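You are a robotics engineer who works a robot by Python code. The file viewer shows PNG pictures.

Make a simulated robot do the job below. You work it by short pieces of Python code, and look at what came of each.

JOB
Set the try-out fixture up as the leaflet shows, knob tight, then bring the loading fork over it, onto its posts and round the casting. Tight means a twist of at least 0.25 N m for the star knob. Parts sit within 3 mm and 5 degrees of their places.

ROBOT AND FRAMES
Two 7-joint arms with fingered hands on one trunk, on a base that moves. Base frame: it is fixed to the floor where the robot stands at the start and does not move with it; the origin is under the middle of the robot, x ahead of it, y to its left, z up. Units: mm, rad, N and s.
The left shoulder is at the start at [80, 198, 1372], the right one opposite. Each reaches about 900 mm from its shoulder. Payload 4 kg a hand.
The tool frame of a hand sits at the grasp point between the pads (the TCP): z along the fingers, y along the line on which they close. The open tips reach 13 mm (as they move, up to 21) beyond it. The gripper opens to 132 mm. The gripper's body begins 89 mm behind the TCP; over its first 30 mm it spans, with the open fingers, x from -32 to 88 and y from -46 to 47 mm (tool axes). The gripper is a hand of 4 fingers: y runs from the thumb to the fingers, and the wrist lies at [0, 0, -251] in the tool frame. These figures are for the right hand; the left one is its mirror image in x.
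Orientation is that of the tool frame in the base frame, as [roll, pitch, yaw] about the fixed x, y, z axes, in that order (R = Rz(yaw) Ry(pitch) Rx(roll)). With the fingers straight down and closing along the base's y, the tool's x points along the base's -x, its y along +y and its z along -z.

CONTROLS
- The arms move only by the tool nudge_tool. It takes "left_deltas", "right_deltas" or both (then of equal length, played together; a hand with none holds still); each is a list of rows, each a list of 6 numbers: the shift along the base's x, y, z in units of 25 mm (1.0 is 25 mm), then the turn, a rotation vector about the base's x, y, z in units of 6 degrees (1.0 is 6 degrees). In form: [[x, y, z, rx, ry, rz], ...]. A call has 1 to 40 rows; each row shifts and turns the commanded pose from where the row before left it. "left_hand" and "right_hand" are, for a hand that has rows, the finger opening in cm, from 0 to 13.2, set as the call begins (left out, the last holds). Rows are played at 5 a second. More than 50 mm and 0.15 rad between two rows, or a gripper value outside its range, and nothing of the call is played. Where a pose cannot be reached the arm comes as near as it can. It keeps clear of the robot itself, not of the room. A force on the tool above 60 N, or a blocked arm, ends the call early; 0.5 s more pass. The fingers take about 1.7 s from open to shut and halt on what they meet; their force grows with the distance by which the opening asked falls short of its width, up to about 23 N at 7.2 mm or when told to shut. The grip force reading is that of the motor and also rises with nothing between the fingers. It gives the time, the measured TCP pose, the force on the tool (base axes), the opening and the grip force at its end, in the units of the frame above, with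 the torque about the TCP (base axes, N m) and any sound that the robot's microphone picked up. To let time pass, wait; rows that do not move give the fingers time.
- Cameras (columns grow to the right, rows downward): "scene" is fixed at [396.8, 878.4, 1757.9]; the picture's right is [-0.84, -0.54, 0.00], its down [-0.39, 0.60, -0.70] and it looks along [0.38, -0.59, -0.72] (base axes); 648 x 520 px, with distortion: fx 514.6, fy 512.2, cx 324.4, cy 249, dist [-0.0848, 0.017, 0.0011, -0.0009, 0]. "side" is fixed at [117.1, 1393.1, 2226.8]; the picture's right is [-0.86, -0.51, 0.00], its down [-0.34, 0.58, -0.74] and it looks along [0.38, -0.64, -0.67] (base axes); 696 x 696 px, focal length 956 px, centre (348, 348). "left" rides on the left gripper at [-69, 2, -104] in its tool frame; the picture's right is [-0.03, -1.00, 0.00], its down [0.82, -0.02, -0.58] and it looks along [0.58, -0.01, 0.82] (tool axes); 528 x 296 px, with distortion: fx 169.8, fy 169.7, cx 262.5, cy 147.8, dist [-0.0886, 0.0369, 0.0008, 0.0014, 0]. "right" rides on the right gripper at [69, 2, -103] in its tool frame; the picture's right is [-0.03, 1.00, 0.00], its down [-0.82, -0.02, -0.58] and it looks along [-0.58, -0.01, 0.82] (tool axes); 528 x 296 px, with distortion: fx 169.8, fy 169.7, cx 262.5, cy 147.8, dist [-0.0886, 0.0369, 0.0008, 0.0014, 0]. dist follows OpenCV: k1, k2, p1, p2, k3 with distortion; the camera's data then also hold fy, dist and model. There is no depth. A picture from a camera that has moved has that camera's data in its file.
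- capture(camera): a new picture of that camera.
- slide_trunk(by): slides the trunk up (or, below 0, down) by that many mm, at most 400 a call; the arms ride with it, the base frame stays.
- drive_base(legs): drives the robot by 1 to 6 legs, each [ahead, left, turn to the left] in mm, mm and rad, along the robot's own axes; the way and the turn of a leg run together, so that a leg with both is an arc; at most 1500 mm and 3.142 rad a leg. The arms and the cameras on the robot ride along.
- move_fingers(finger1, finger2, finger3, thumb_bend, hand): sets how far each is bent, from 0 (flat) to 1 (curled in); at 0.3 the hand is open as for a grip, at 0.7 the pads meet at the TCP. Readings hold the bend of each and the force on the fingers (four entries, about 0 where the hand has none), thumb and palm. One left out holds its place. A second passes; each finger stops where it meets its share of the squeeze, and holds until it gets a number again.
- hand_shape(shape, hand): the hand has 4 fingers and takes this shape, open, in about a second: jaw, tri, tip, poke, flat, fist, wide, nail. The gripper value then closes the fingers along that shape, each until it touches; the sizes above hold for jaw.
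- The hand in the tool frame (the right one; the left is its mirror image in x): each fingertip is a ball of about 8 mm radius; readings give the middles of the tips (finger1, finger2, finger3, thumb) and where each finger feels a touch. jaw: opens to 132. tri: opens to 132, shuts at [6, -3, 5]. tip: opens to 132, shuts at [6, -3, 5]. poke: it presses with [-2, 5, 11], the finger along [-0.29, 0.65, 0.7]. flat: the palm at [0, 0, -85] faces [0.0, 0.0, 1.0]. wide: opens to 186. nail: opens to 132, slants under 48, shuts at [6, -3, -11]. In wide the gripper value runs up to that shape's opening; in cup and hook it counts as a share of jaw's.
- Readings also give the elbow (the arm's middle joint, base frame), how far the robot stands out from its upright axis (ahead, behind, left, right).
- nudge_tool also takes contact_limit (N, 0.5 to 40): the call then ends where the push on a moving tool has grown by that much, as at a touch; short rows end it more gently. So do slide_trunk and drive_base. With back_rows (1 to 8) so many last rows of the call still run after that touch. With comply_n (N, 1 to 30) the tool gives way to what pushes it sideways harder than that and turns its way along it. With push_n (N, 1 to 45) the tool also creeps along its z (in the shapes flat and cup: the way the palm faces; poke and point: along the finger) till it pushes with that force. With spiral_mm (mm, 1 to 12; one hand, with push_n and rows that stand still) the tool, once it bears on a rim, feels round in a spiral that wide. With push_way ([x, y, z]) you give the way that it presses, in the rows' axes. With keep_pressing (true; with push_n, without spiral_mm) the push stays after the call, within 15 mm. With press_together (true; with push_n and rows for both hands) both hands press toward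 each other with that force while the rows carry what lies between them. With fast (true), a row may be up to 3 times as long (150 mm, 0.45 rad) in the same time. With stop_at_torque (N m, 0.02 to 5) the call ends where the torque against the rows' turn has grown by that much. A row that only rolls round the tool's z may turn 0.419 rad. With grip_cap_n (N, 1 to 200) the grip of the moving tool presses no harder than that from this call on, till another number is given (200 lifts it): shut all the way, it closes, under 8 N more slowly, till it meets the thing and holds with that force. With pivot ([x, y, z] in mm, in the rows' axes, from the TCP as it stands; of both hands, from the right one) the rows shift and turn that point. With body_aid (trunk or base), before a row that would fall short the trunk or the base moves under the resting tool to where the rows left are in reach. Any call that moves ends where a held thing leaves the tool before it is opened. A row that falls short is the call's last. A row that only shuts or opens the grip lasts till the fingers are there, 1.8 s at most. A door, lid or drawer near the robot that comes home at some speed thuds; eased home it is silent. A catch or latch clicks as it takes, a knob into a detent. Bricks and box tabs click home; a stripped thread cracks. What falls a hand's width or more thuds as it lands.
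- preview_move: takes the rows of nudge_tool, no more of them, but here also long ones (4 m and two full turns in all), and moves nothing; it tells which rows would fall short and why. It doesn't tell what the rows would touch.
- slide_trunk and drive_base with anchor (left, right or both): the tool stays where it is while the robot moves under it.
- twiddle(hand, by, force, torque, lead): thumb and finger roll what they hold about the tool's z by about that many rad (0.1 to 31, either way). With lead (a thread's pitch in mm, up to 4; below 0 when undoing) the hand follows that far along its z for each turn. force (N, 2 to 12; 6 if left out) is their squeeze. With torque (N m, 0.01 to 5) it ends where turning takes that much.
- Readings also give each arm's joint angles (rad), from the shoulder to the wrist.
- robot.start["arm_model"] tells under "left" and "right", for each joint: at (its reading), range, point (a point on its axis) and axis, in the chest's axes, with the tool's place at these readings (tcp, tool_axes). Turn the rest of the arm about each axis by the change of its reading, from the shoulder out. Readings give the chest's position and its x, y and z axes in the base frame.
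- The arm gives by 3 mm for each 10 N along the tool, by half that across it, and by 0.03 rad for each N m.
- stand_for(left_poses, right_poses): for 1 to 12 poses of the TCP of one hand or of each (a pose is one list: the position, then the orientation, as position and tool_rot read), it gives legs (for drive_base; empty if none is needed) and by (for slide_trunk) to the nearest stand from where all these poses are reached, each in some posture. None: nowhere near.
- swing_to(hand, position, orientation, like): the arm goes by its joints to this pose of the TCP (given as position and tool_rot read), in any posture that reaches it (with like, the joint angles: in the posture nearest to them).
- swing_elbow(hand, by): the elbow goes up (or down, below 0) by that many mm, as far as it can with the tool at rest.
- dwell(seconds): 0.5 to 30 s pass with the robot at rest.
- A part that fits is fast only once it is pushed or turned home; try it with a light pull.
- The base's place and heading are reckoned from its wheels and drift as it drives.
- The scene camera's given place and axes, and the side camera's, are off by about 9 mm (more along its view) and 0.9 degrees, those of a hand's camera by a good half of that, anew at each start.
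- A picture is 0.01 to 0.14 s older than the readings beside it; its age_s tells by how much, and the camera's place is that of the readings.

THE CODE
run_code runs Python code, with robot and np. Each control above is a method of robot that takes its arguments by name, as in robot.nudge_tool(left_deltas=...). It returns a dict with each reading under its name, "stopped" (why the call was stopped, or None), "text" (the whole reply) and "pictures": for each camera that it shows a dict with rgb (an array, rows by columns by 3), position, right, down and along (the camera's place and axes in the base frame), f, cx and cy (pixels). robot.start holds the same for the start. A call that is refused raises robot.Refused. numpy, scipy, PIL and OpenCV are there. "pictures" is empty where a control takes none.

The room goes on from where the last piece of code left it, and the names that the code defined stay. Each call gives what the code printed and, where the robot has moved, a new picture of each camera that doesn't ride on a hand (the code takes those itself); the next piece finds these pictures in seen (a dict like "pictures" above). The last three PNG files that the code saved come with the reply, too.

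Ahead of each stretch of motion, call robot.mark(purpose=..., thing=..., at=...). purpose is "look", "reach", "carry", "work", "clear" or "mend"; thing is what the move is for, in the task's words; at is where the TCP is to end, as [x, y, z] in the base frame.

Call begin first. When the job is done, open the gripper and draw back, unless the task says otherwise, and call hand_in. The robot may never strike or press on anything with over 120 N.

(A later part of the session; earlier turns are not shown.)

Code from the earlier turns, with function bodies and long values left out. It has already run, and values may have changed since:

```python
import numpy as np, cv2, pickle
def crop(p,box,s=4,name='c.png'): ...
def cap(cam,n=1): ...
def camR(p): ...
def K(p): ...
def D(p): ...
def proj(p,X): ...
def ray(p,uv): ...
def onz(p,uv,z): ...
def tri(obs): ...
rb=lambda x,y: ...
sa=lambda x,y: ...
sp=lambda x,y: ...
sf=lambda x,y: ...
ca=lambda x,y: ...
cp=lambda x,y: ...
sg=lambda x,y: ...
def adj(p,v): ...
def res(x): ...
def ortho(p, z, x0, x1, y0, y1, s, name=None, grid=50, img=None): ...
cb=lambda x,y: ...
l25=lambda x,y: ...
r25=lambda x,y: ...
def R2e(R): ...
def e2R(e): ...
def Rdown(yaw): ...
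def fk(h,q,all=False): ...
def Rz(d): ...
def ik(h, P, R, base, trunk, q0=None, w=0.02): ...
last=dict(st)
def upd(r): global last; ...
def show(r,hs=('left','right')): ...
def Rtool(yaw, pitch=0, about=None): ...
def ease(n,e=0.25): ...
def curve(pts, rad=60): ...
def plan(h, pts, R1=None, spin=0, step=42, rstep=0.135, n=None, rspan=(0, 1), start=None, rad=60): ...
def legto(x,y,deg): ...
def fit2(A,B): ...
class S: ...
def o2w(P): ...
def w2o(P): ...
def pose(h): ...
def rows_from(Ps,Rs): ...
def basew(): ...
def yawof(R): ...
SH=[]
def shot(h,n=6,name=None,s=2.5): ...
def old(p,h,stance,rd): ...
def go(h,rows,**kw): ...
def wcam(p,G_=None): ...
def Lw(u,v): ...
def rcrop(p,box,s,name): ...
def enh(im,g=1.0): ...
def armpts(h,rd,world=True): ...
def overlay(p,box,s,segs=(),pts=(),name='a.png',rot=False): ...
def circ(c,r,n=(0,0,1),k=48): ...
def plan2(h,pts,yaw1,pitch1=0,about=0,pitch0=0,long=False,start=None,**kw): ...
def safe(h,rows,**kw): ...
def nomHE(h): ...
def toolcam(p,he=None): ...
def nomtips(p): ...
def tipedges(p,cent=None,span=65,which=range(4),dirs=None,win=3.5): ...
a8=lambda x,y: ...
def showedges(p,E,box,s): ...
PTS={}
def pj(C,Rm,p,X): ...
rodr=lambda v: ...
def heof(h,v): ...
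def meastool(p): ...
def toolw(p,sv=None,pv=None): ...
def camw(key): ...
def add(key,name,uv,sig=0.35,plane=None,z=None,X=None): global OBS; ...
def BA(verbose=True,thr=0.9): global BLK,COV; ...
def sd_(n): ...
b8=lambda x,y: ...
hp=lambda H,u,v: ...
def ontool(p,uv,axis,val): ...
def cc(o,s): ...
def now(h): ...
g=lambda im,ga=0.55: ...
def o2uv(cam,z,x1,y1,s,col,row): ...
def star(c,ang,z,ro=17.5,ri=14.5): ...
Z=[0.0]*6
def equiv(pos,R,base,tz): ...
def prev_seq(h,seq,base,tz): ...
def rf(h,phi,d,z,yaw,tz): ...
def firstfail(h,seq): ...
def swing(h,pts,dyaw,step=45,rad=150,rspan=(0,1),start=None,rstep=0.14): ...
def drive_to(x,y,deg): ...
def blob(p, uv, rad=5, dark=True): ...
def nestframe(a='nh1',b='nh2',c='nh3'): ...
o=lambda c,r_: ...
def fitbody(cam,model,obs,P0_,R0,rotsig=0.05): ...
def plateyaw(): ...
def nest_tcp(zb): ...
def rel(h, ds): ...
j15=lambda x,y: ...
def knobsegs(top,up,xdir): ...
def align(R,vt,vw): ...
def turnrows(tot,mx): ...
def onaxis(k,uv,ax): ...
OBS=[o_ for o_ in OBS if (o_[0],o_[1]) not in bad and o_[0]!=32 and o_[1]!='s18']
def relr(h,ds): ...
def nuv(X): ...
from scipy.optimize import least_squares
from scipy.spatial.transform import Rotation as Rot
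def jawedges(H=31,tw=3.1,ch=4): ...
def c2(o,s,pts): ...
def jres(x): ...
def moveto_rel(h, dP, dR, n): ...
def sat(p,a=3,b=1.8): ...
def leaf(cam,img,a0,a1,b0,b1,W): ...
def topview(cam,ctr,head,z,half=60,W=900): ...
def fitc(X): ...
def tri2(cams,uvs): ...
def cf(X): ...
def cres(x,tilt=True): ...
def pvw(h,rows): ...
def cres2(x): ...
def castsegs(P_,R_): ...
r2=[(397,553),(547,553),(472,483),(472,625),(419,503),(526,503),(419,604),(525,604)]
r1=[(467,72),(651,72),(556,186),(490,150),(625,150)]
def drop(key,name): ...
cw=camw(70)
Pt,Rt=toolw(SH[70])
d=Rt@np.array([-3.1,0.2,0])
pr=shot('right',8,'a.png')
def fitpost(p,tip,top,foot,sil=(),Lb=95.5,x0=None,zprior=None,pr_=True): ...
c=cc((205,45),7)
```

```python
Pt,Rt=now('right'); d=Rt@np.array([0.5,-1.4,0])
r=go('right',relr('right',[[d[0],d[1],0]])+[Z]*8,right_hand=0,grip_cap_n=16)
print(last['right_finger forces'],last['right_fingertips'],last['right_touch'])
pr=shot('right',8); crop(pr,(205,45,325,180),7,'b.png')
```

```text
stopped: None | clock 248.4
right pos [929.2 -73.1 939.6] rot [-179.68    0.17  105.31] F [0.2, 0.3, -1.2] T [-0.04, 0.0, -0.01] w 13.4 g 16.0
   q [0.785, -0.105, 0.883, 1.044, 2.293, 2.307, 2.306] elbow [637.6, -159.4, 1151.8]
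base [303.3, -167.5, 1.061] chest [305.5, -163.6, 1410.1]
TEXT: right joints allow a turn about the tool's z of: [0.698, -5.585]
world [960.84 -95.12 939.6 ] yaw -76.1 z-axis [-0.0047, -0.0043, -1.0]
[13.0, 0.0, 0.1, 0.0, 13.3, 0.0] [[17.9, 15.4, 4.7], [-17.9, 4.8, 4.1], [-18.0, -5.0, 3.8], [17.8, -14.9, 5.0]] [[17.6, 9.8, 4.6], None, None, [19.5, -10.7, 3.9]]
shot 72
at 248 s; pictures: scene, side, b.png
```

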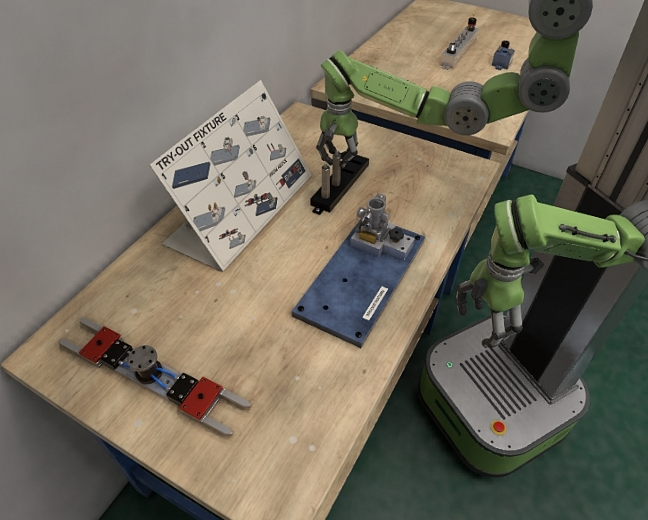

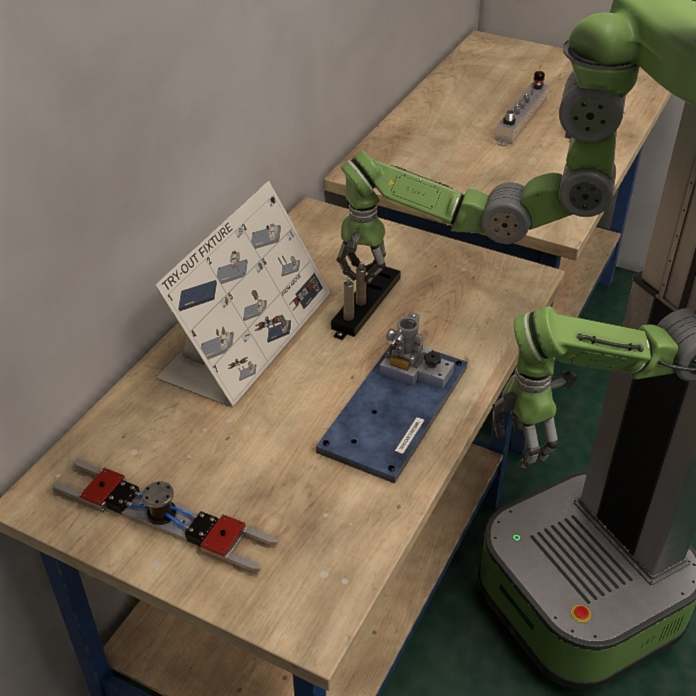

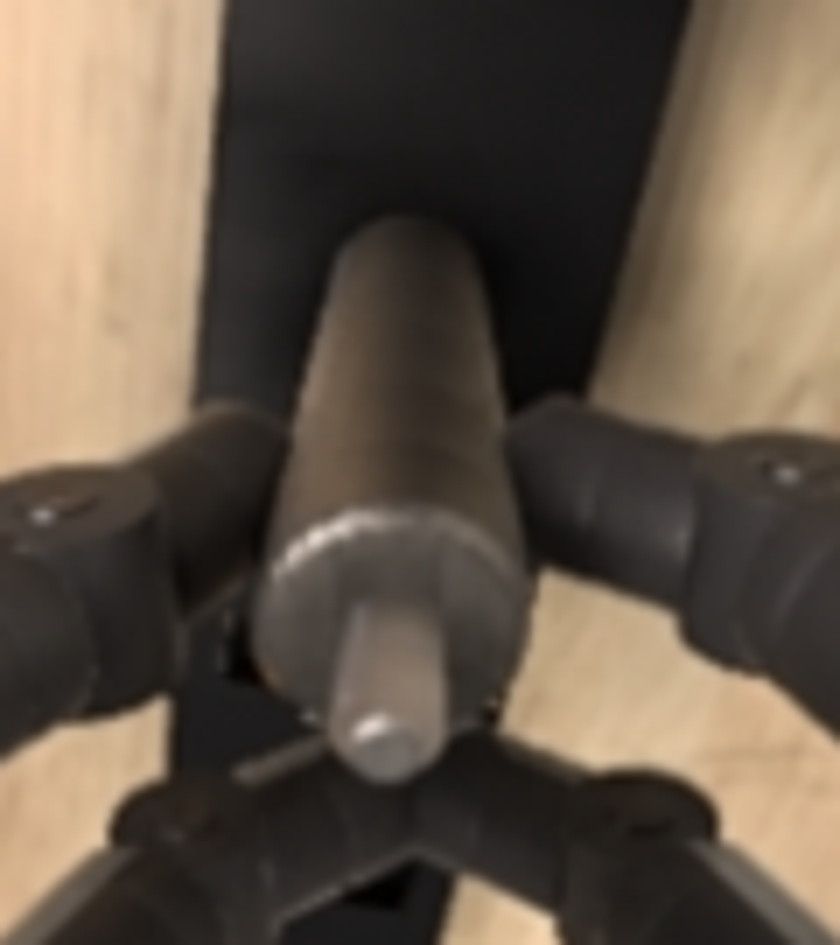

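```python
T,a=fitpost(pr,c(384,747),[c(253,628),c(532,632),c(390,508),c(290,545),c(495,547),c(305,714),c(490,712)],[c(408,214),c(351,236),c(462,236)],zprior=939.6-959.6)
robot.mark(purpose='carry',thing='post',at=list(map(float,w2o(PTS['hB']+[10,-14,76]))))
r=go('right',relr('right',[[0,0,3],[0,0,5],[0,0,7],[0,0,9],[0,0,10],[0,0,8]]),contact_limit=8)
print(last['right_finger forces'],last['right_fingertips'],last['right_touch'])
pr=shot('right',8); crop(pr,(205,45,325,180),7,'b.png')
ps=cap('side',10); crop(ps,(330,240,400,320),11,'a.png')
pc=cap('scene',10); crop(pc,(305,125,375,205),11,'c.png')
```

```text
res [ 0.9 -1.4  0.2  0.   0.   0.1 -0.2  1.6  0.5  0.6 -0.3  0.2  0.7] sd [0.28 0.1  0.46 0.23 0.28]
top [ 16.5  -0.7 -19.5] at pinch [16.9 -0.6  5. ] foot [17.8 -0.3 76. ] tilt [0.75 0.24]
stopped: None | clock 250.7
right pos [928.  -72.9 980.6] rot [-179.74    0.29  105.31] F [-1.1, 0.6, -2.5] T [-0.02, 0.03, 0.0] w 13.3 g 16.2
   q [0.784, -0.136, 1.021, 1.026, 2.18, 2.468, 2.192] elbow [637.2, -154.2, 1164.4]
base [303.3, -167.5, 1.061] chest [305.7, -163.6, 1410.1]
TEXT: right joints allow a turn about the tool's z of: [1.047, -5.411]
world [959.64 -94.89 980.6 ] yaw -76.1 z-axis [-0.0033, -0.006, -1.0]
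[13.0, 0.0, 0.0, 0.1, 13.1, 0.0] [[17.9, 15.4, 4.7], [-17.9, 4.8, 4.1], [-18.0, -5.0, 3.8], [17.8, -14.9, 5.0]] [[18.4, 10.5, 3.8], None, None, [19.2, -10.6, 3.5]]
shot 73
at 251 s; pictures: scene, side, b.png, a.png, c.png
```

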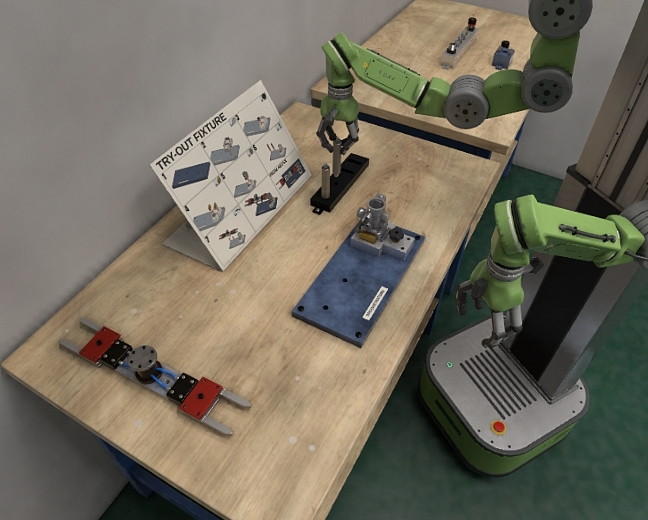

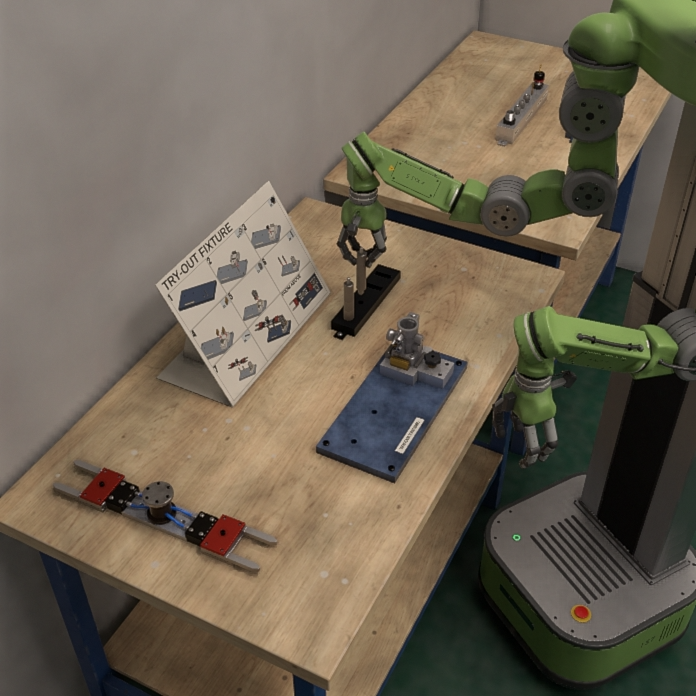

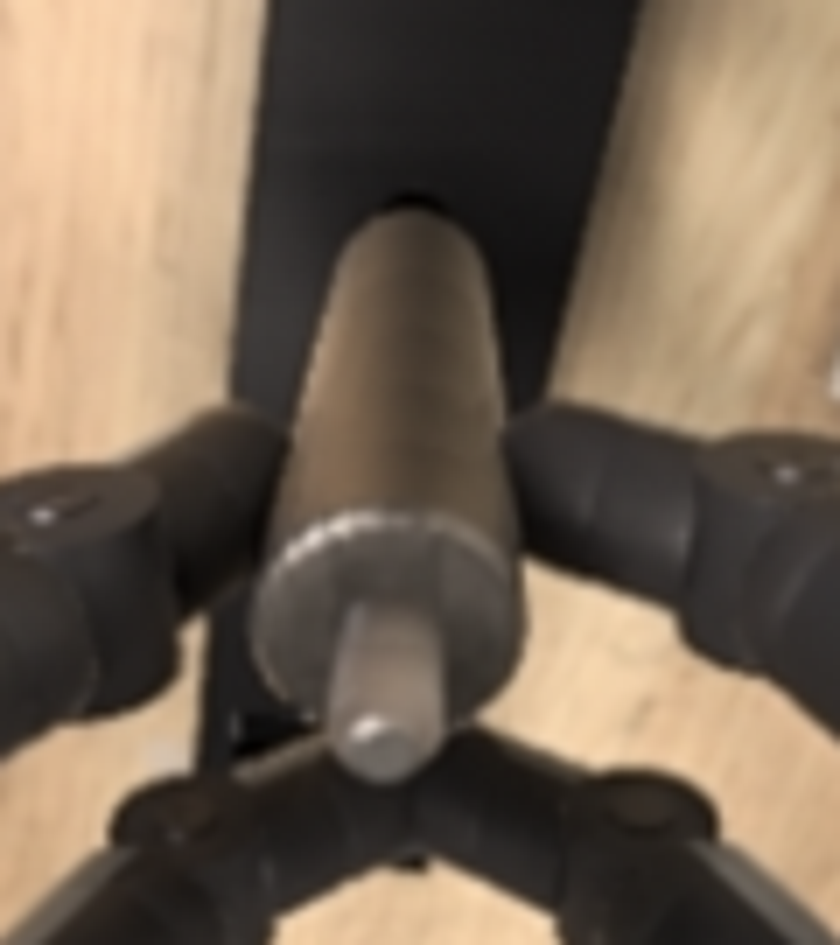

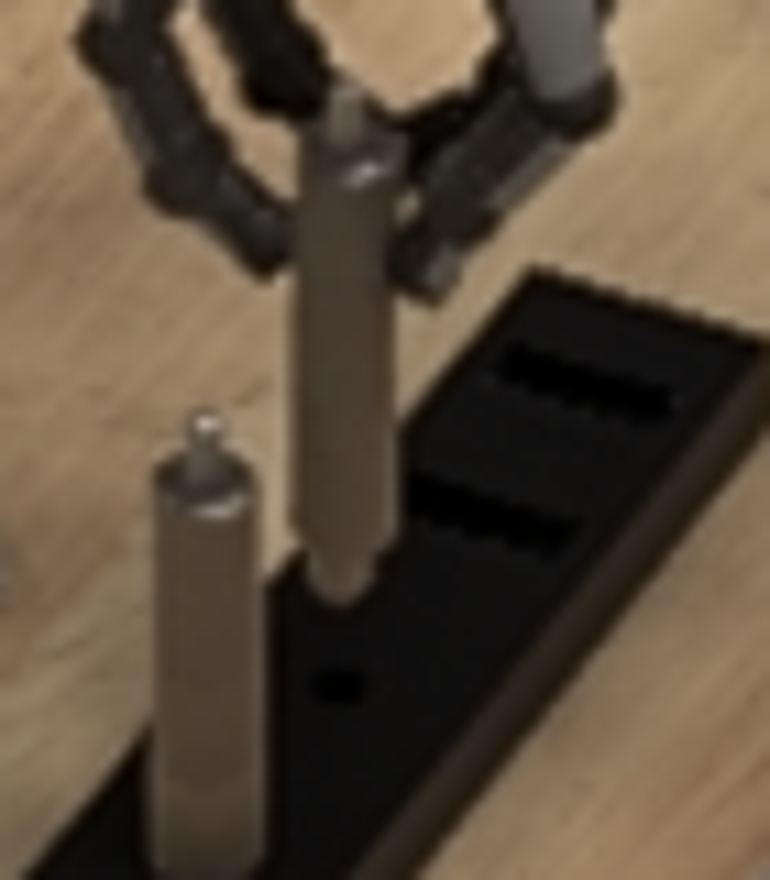

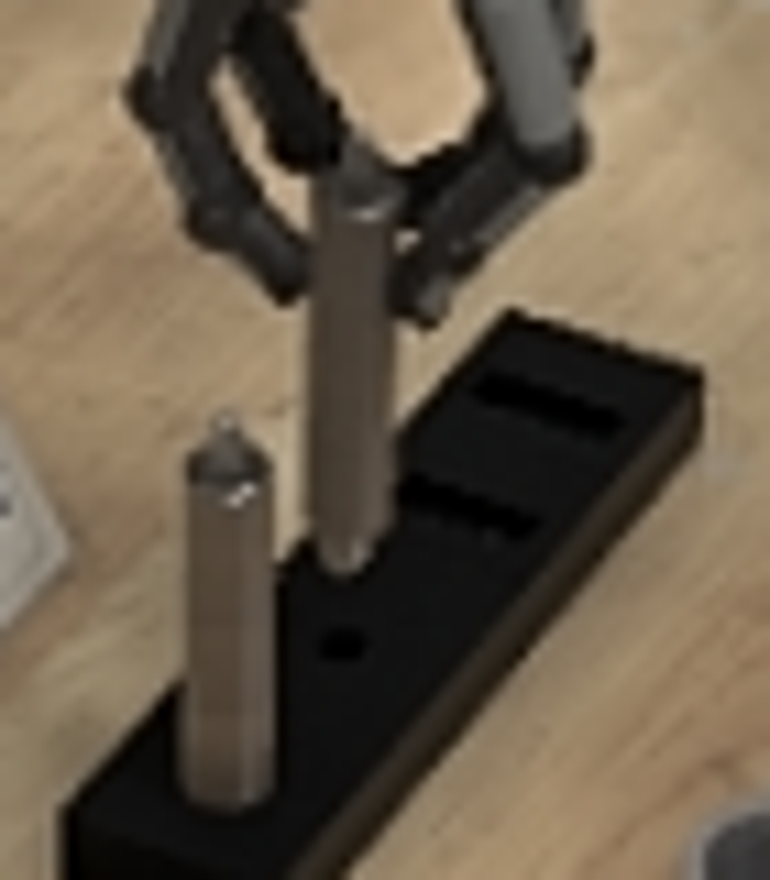

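```python
T,a=fitpost(pr,c(382,747),[c(251,628),c(528,634),c(388,510),c(288,547),c(492,549),c(303,714),c(488,712)],[c(410,207),c(352,230),c(466,231)],zprior=939.6-959.6)
tipT=T+(95.5+14)*a; print(tipT)
Rp=Rdown(-40)
Ph=PTS['hB']+[0,0,19]-Rp@tipT; print(Ph)
rows=plan('right',[np.array([885,-85,986.]),np.array([872,130,986.]),Ph],R1=Rp,step=32,rad=60,rspan=(0.15,0.9))
path=pose('right')[0]+np.cumsum(np.array(rows)[:,:3]*25,0); print(path.round(0)[::2])
r=safe('right',rows)
print(last['right_finger forces'],last['right_fingertips'],last['right_touch'])
pr=shot('right',8,'a.png'); crop(pr,(205,45,325,180),7,'b.png')
ps=cap('side',10); crop(ps,(325,380,395,460),11,'c.png')
```

```text
res [ 0.5 -0.8  0.2  0.4  0.1  0.3 -0.   1.4  0.4  0.5 -0.2  0.   1. ] sd [0.28 0.1  0.46 0.23 0.27]
top [ 16.3  -0.9 -19.3] at pinch [16.9 -0.7  5. ] foot [18.7 -0.1 76.2] tilt [1.41 0.5 ]
[19.02  0.03 90.17]
[770.75 283.96 968.83]
[[952. -94. 981.]
 [916. -86. 984.]
 [882. -40. 986.]
 [876.  21. 986.]
 [870.  83. 986.]
 [853. 141. 984.]
 [821. 194. 979.]
 [787. 243. 973.]
 [766. 273. 970.]]
18 rows
stopped: None | clock 255.4
right pos [731.1 300.5 969.4] rot [179.91  -0.34 141.23] F [0.2, -0.3, -3.0] T [-0.03, -0.07, 0.0] w 13.4 g 15.7
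   q [-0.089, 0.428, 0.531, 0.836, 2.344, 2.243, 2.597] elbow [605.8, 16.8, 1189.9]
base [303.3, -167.5, 1.061] chest [306.1, -163.2, 1410.2]
TEXT: right joints allow a turn about the tool's z of: [0.349, -5.76]
world [772.02 283.25 969.4 ] yaw -40.18 z-axis [-0.0036, 0.0051, -1.0]
[12.9, 0.1, 0.0, 0.0, 12.9, 0.0] [[18.5, 15.7, 5.1], [-17.9, 4.8, 4.1], [-18.0, -5.0, 3.8], [19.0, -15.8, 3.7]] [[17.8, 8.9, 5.6], None, None, [18.0, -11.3, 4.5]]
shot 74
at 255 s; pictures: scene, side, a.png, b.png, c.png
```

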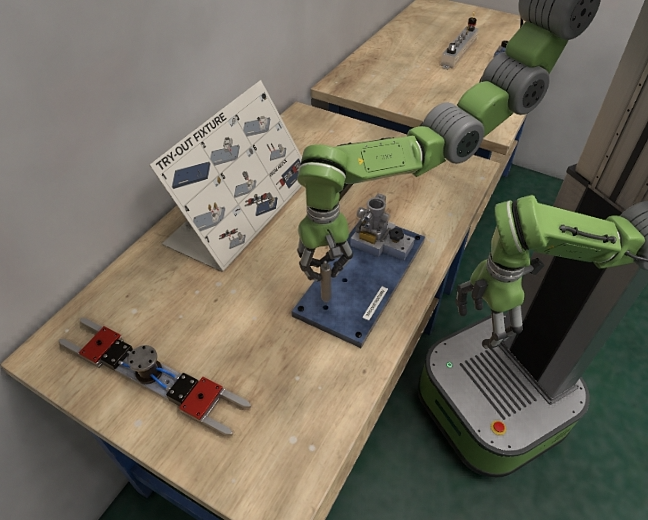

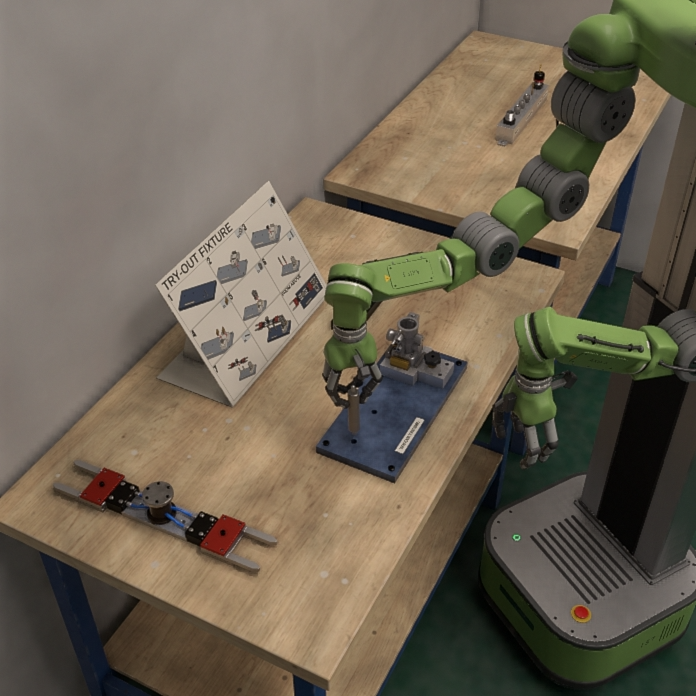

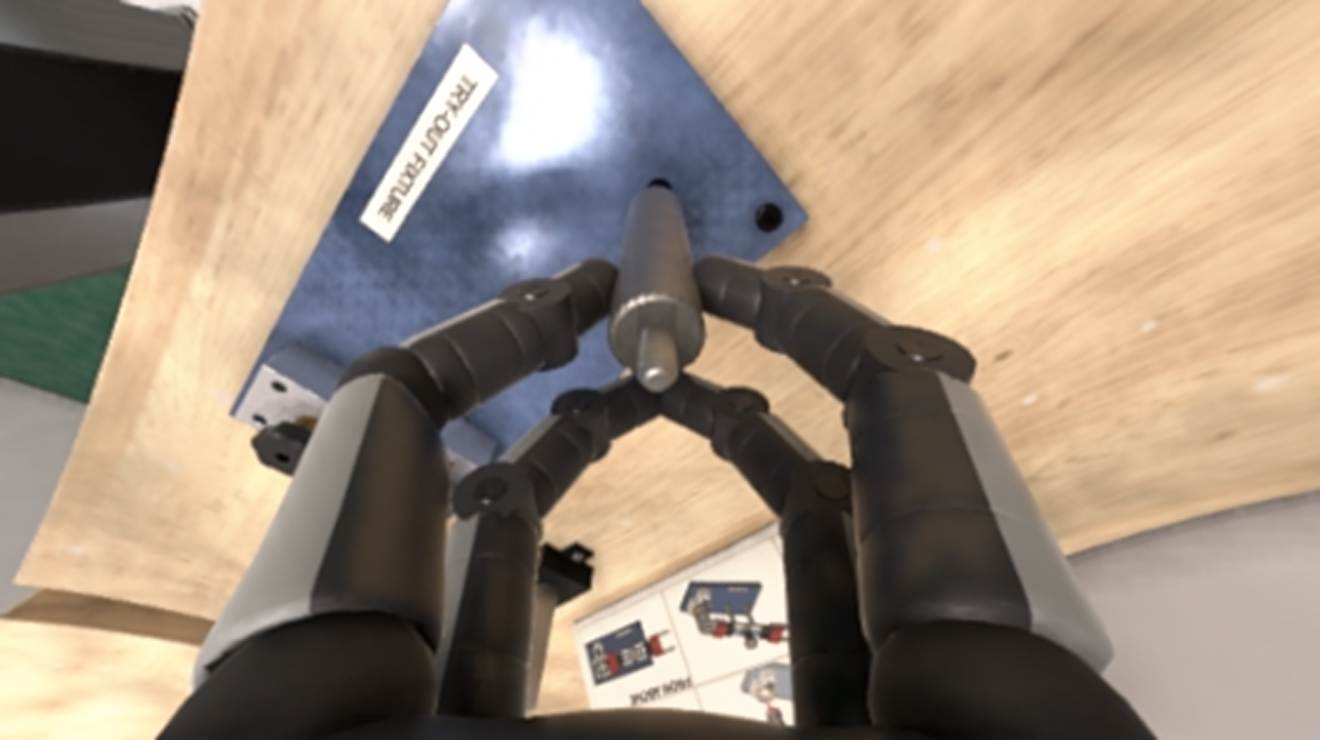

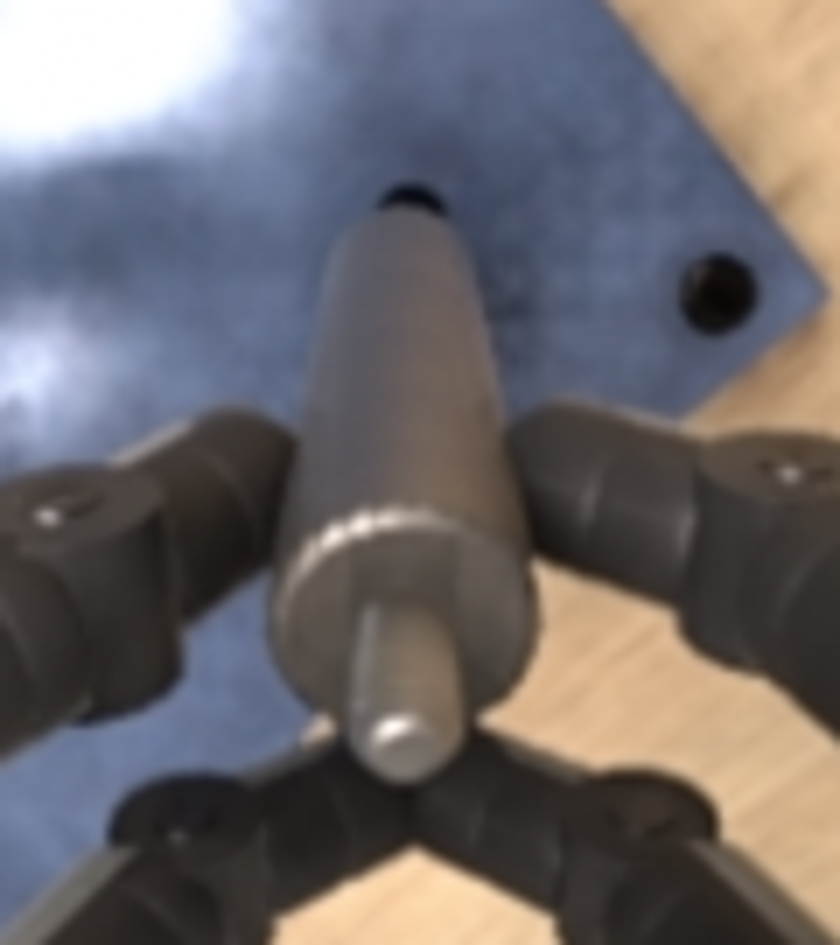

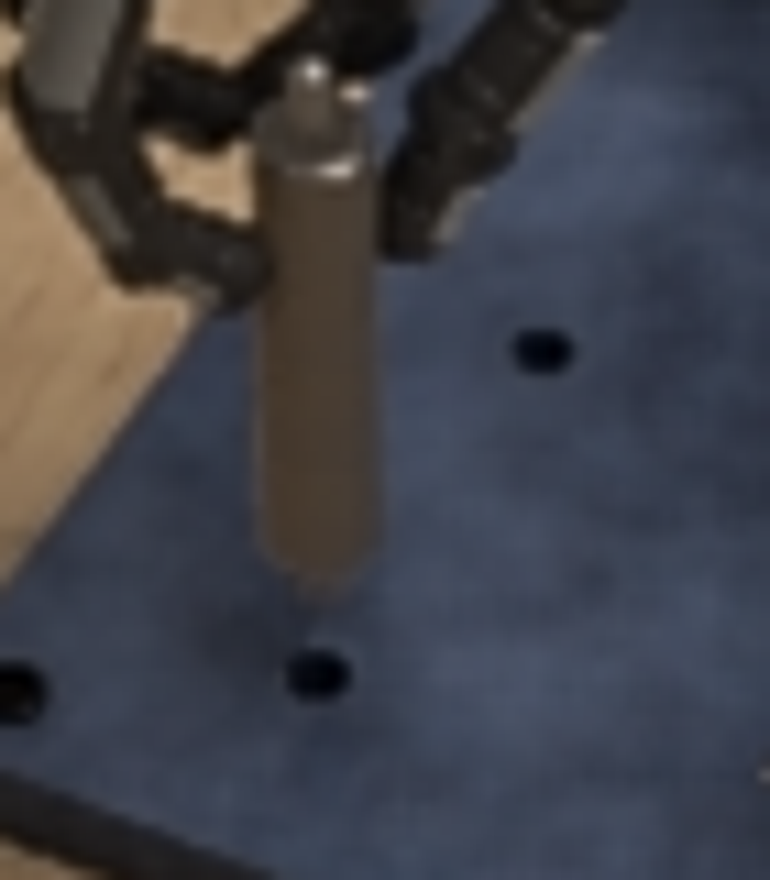

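```python
k=74; c=cc((205,45),7)
add(k,'pc1',c(832,293),0.5); add(k,'b1',c(719,293),0.5)
for n_,uv in [('lab1',(466,43)),('lab2',(499,76)),('lab3',(387,243)),('lab4',(358,219))]: add(k,n_,l25(*uv),0.5)
BA(False); Pt,Rt=toolw(SH[74]); print(Pt,pose('right')[0]); cw=camw(74)
T,a=fitpost(pr,c(402,747),[c(270,622),c(540,622),c(403,510),c(307,545),c(505,545),c(320,708),c(500,706)],[c(406,204),c(350,227),c(462,229)],zprior=-19.5)
tipT=T+109.5*a; tipW=Pt+Rt@tipT; aW=Rt@a
print('tip-hole',tipW-PTS['hB'],'tilt',np.degrees(aW[:2]))
hn=onz(cw,c(412,184),859.6)[0]; print('hole near edge',hn-PTS['hB'], Rt.T@(hn-PTS['hB']))
cs2=dict(camw('side')); cs2['rgb']=ps['rgb']
th=np.linspace(0,2*np.pi,13); cir=np.c_[np.cos(th),np.sin(th),0*th]
segs=[np.array([Pt+Rt@(T-13.6*a),tipW])]+[(PTS['hB']+6.3*cir)[i:i+2] for i in range(12)]+[(Pt+Rt@(T+95.5*a)+11*cir)[i:i+2] for i in range(12)]+[(Pt+Rt@(T)+11*cir)[i:i+2] for i in range(12)]
overlay(cs2,(335,380,375,450),14,segs,name='a.png')
```

```text
[772.14 283.15 969.32] [771.91 283.31 969.4 ]
res [ 0.8 -1.8  0.8  1.   0.2  0.3 -0.1  2.5  1.   0.5 -0.1  0.4  2.1] sd [0.28 0.11 0.47 0.23 0.28]
top [ 15.8   0.2 -18. ] at pinch [16.6  0.1  5. ] foot [18.9 -0.5 77.4] tilt [ 1.82 -0.47]
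tip-hole [ 0.53 -0.62 18.28] tilt [-1.9   1.14]
hole near edge [-4.23  4.65 -0.17] [6.23 0.82 0.21]
at 255 s; pictures: a.png
```

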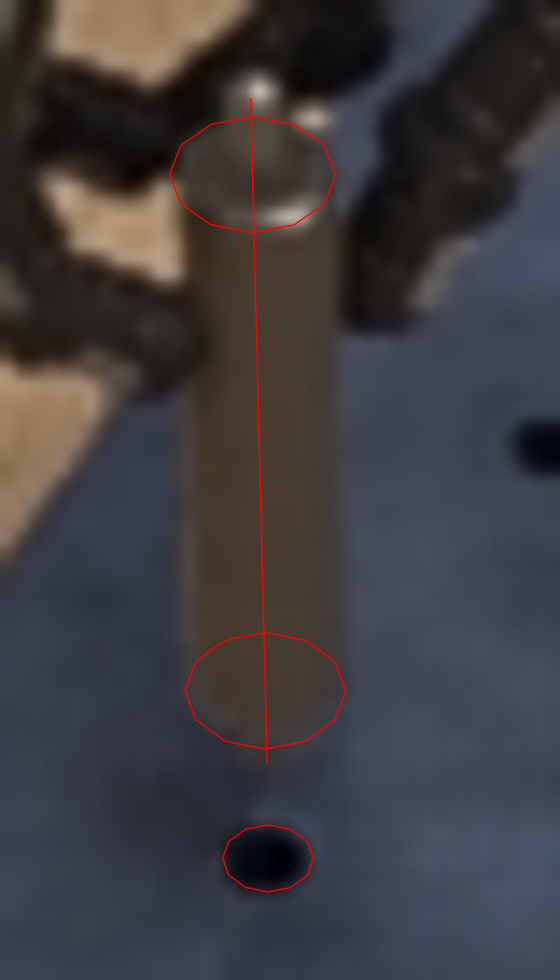

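```python
def upright(aW,f=1.0):
    ax_=np.cross(aW,[0,0,-1.]); return Rot.from_rotvec(ax_*f).as_matrix()
dR=upright(aW,0.7)
tgt=PTS['hB']+Rt@np.array([0,0.3,0])+[0,0,6]
newP=tgt+dR@(Pt-tipW); print(newP-Pt)
rows=moveto_rel('right',newP-Pt,dR,4)+relr('right',[[0,0,-3]]*9)
r=go('right',rows,contact_limit=6)
print(last['right_finger forces'],last['right_fingertips'],last['right_touch'])
pr=shot('right',8); crop(pr,(205,45,325,180),7,'b.png')
ps=cap('side',10); crop(ps,(325,380,395,460),11,'c.png')
```

```text
[ -2.46   2.12 -11.77]
stopped: stopped in row 13 (right hand): the force on the tool changed by as much as was asked; the commanded pose now lies on the row's line, as far along as the tool got | clock 258.8
right pos [730.5 303.4 935.2] rot [179.45   0.97 141.18] F [2.5, -1.4, 0.6] T [-0.02, -0.01, -0.01] w 13.9 g 15.9
   q [-0.108, 0.466, 0.424, 0.82, 2.402, 2.105, 2.695] elbow [603.9, 19.2, 1176.6]
base [303.3, -167.6, 1.061] chest [304.3, -163.5, 1409.9]
TEXT: right joints allow a turn about the tool's z of: [0.349, -5.76] | heard: snap | stopped in row 13 (right hand): the force on the tool changed by as much as was asked; the commanded pose now lies on the row's line, as far along as the tool got
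world [771.38 286.22 935.2 ] yaw -40.24 z-axis [0.0192, -0.0037, -0.9998]
[14.5, 0.0, 0.1, 0.0, 14.6, 0.0] [[18.4, 14.8, 4.1], [-17.9, 4.8, 4.1], [-18.0, -5.0, 3.8], [18.3, -15.7, 4.4]] [[18.5, 9.6, 3.7], None, None, [18.7, -10.2, 3.5]]
shot 75
at 259 s; pictures: scene, side, b.png, c.png
```

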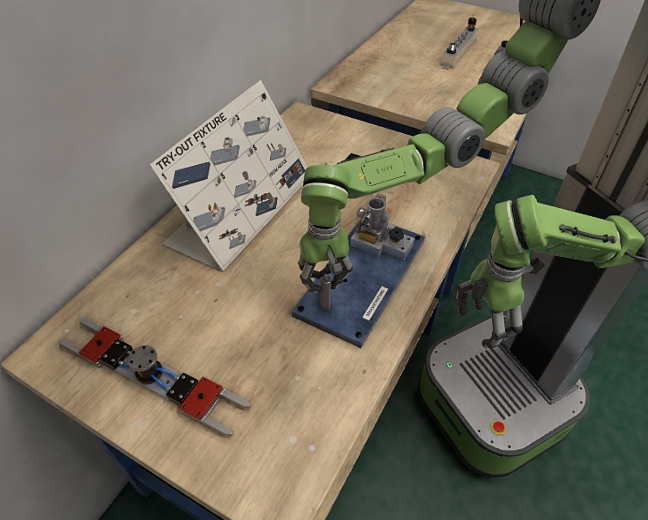

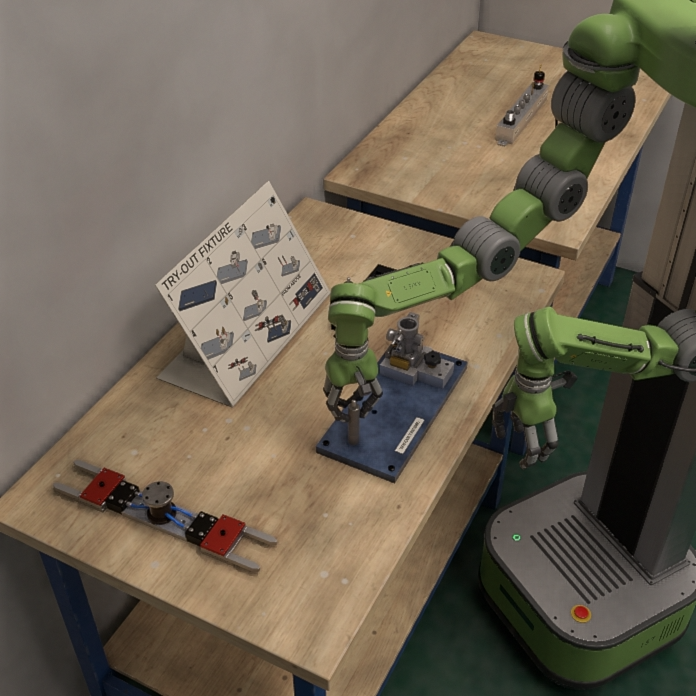

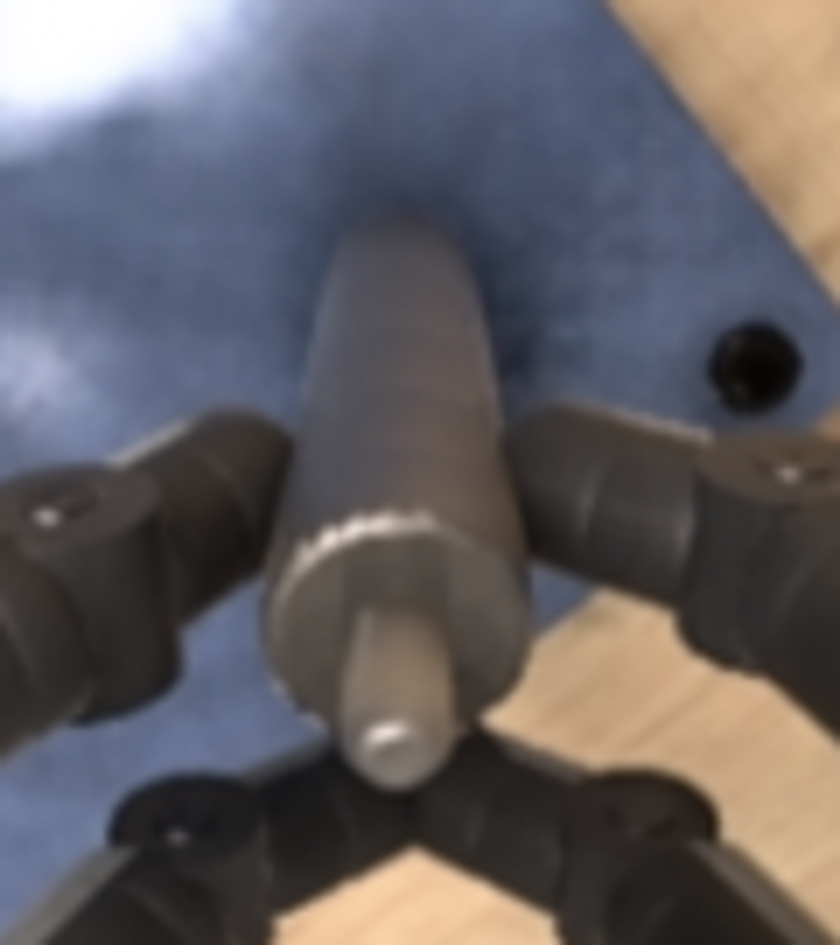

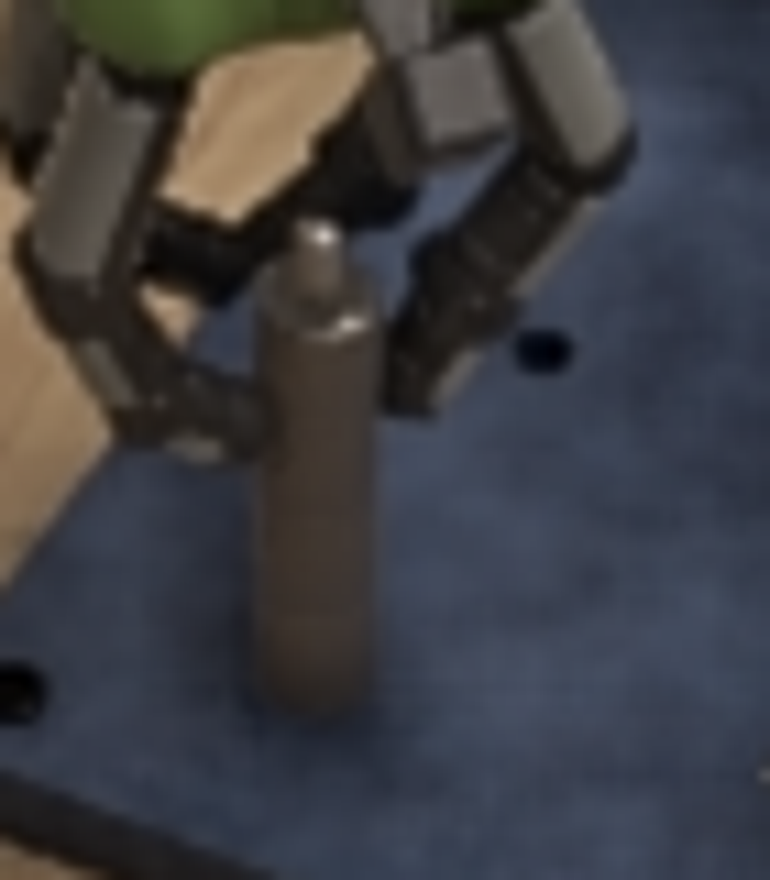

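```python
P0,R0=pose('right')
robot.mark(purpose='clear',thing='post',at=list(map(float,w2o(P0+[0,0,58]))))
r=go('right',relr('right',[[0,0,0],[0,0,0],[0,0,2],[0,0,6],[0,0,14],[0,0,18],[0,0,18]]),right_hand=4.0)
pr=shot('right',6); crop(pr,(205,25,345,160),6,'c.png')
if r['stopped'] is None:
    p1=np.array([953.1,-17.4,973]); Pg=p1-Rdown(-40)@np.array([17.8,0,0]); Pg[2]=1000
    rows=plan('right',[np.array([850,160,1008.]),Pg],R1=Rdown(-40),step=42)
    robot.mark(purpose='reach',thing='second post',at=list(map(float,w2o(np.r_[Pg[:2],940.]))))
    r=safe('right',rows)
    pr=shot('right',8,'a.png'); crop(pr,(205,25,345,160),6,'b.png')
```

```text
stopped: None | clock 261.7
right pos [729.4 302.5 993.3] rot [179.39   1.32 141.06] F [-0.5, 0.1, -0.7] T [-0.01, 0.03, -0.01] w 40.4 g 0.1
   q [-0.11, 0.431, 0.579, 0.838, 2.253, 2.332, 2.552] elbow [603.9, 24.8, 1199.5]
base [303.3, -167.5, 1.061] chest [304.1, -163.2, 1409.9]
TEXT: right joints allow a turn about the tool's z of: [0.524, -5.76]
world [770.26 285.35 993.3 ] yaw -40.36 z-axis [0.0244, -0.0068, -0.9997]
shot 76
11 rows
stopped: None | clock 265.0
right pos [ 932.4   -6.  1000.2] rot [-179.91   -0.23  141.98] F [1.5, 0.5, -0.9] T [-0.01, -0.06, 0.02] w 40.4 g 0.1
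   q [0.646, -0.005, 0.967, 0.977, 2.142, 2.524, 1.649] elbow [659.3, -127.2, 1176.1]
base [303.3, -167.5, 1.061] chest [304.1, -163.3, 1409.0]
TEXT: right joints allow a turn about the tool's z of: [1.571, -4.887]
world [ 965.56  -28.09 1000.2 ] yaw -39.44 z-axis [-0.0041, 0.0013, -1.0]
shot 77
at 265 s; pictures: scene, side, c.png, a.png, b.png
```

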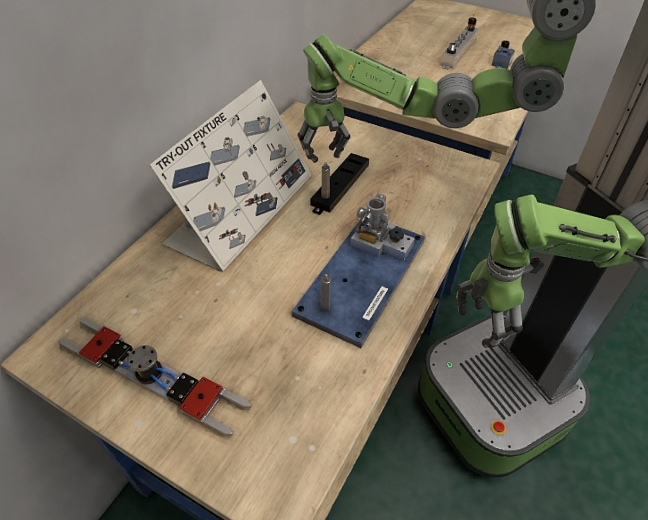

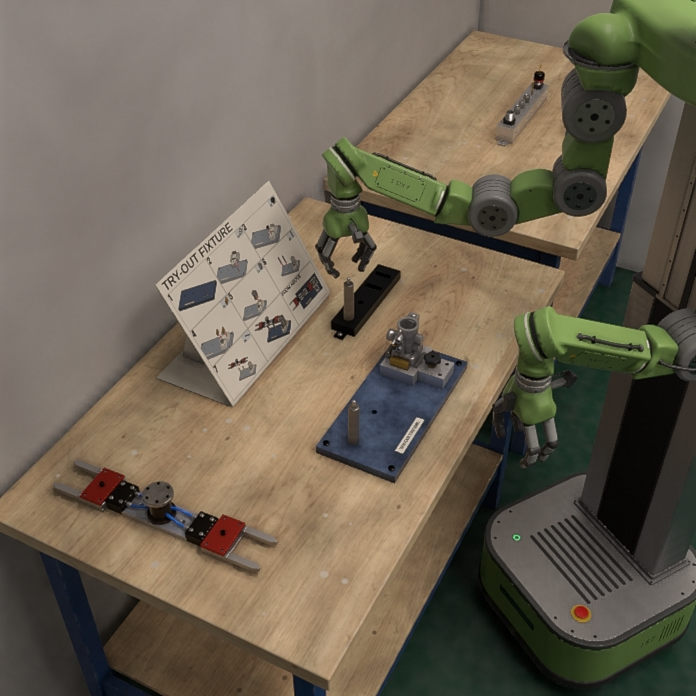

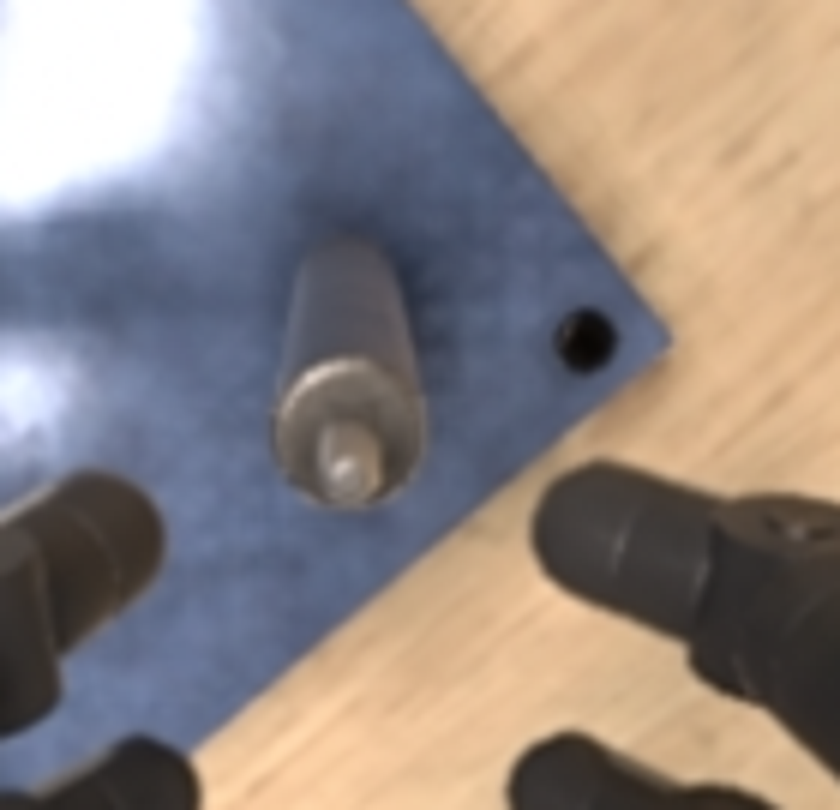

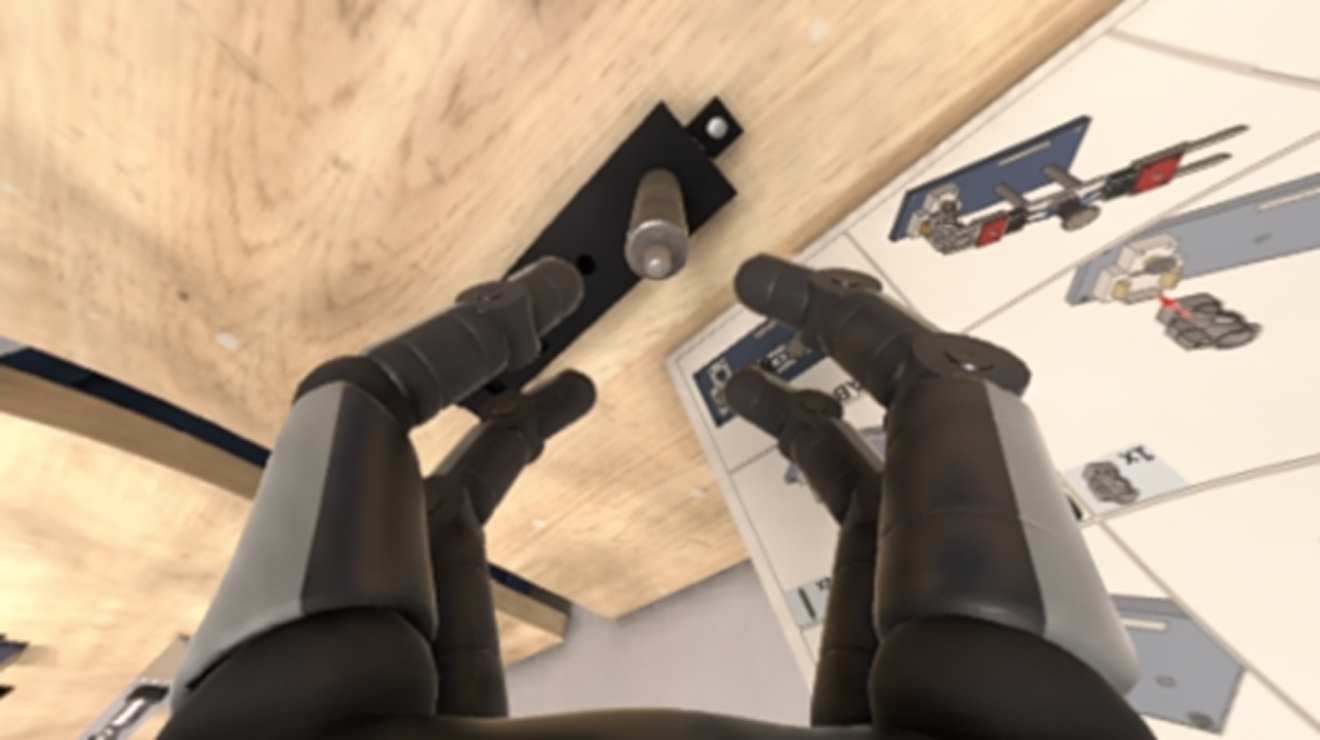

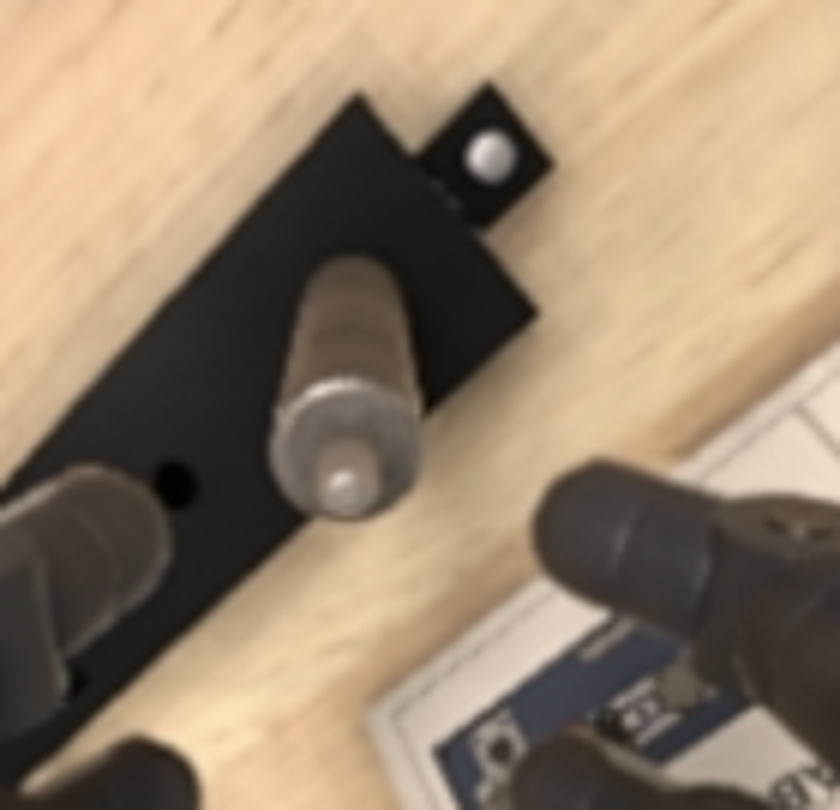

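```python
c=cc((205,25),6); k=77
add(k,'rk2',c(358,93),0.5); add(k,'post1',c(343,487),0.7); add(k,'s14',l25(818,29),0.8)
add(76,'pc1',c(673,343),0.5); add(76,'b1',c(587,340),0.5)
BA(False); Pt,Rt=toolw(SH[77]); print(Pt,Rt.T@(PTS['post1']-Pt))
T,a=fitpost(pr,c(343,487),[c(270,449),c(422,449),c(346,378),c(346,521),c(292,399),c(400,399),c(292,500),c(400,500)],[c(357,254),c(318,271),c(396,271)],x0=[17,0,40,0,0],zprior=Pt[2]-959.6)
X=Pt+Rt@T; print(X)
X76=onz(camw(76),c(351,433),955.2)[0]; print('placed post top',X76-PTS['hB'])
Pn=np.r_[X[:2],935.]-Rt@np.array([18.3,0,5]); d=Pn-Pt; print(d)
if np.abs(d[:2]).max()<5:
    w=np.array([6,12,14,14,9,5.]); w=w/w.sum()*d[2]
    r=go('right',relr('right',[[d[0]*.5,d[1]*.5,w[0]],[d[0]*.5,d[1]*.5,w[1]]]+[[0,0,x] for x in w[2:]]))
    pr=shot('right',8); crop(pr,(205,45,325,180),7,'b.png')
```

```text
[965.36 -27.44 999.89] [15.98 -0.54 26.57]
res [ 0.   0.7  0.6  0.6  1.4  1.4  1.   0.8  0.8  1.   0.5 -0.2 -0.2  1.3] sd [0.27 0.15 0.63 0.29 0.36]
top [15.2 -0.6 41.2] at pinch [15.2 -1.1  5. ] foot [ 15.4   0.8 136.7] tilt [0.11 0.82]
[953.06 -18.15 958.79]
placed post top [-0.    1.85 95.41]
[  1.85  -2.34 -59.97]
stopped: None | clock 266.4
right pos [934.4  -8.1 939.4] rot [-179.91   -0.34  141.98] F [-0.1, -0.6, -0.4] T [0.0, 0.01, -0.02] w 40.4 g 0.0
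   q [0.653, 0.049, 0.742, 1.051, 2.279, 2.335, 1.78] elbow [654.2, -133.5, 1147.3]
base [303.3, -167.5, 1.061] chest [305.9, -164.9, 1406.4]
TEXT: right joints allow a turn about the tool's z of: [1.222, -5.061]
world [967.53 -30.31 939.4 ] yaw -39.44 z-axis [-0.0056, 0.0026, -1.0]
shot 78
at 266 s; pictures: scene, side, b.png
```

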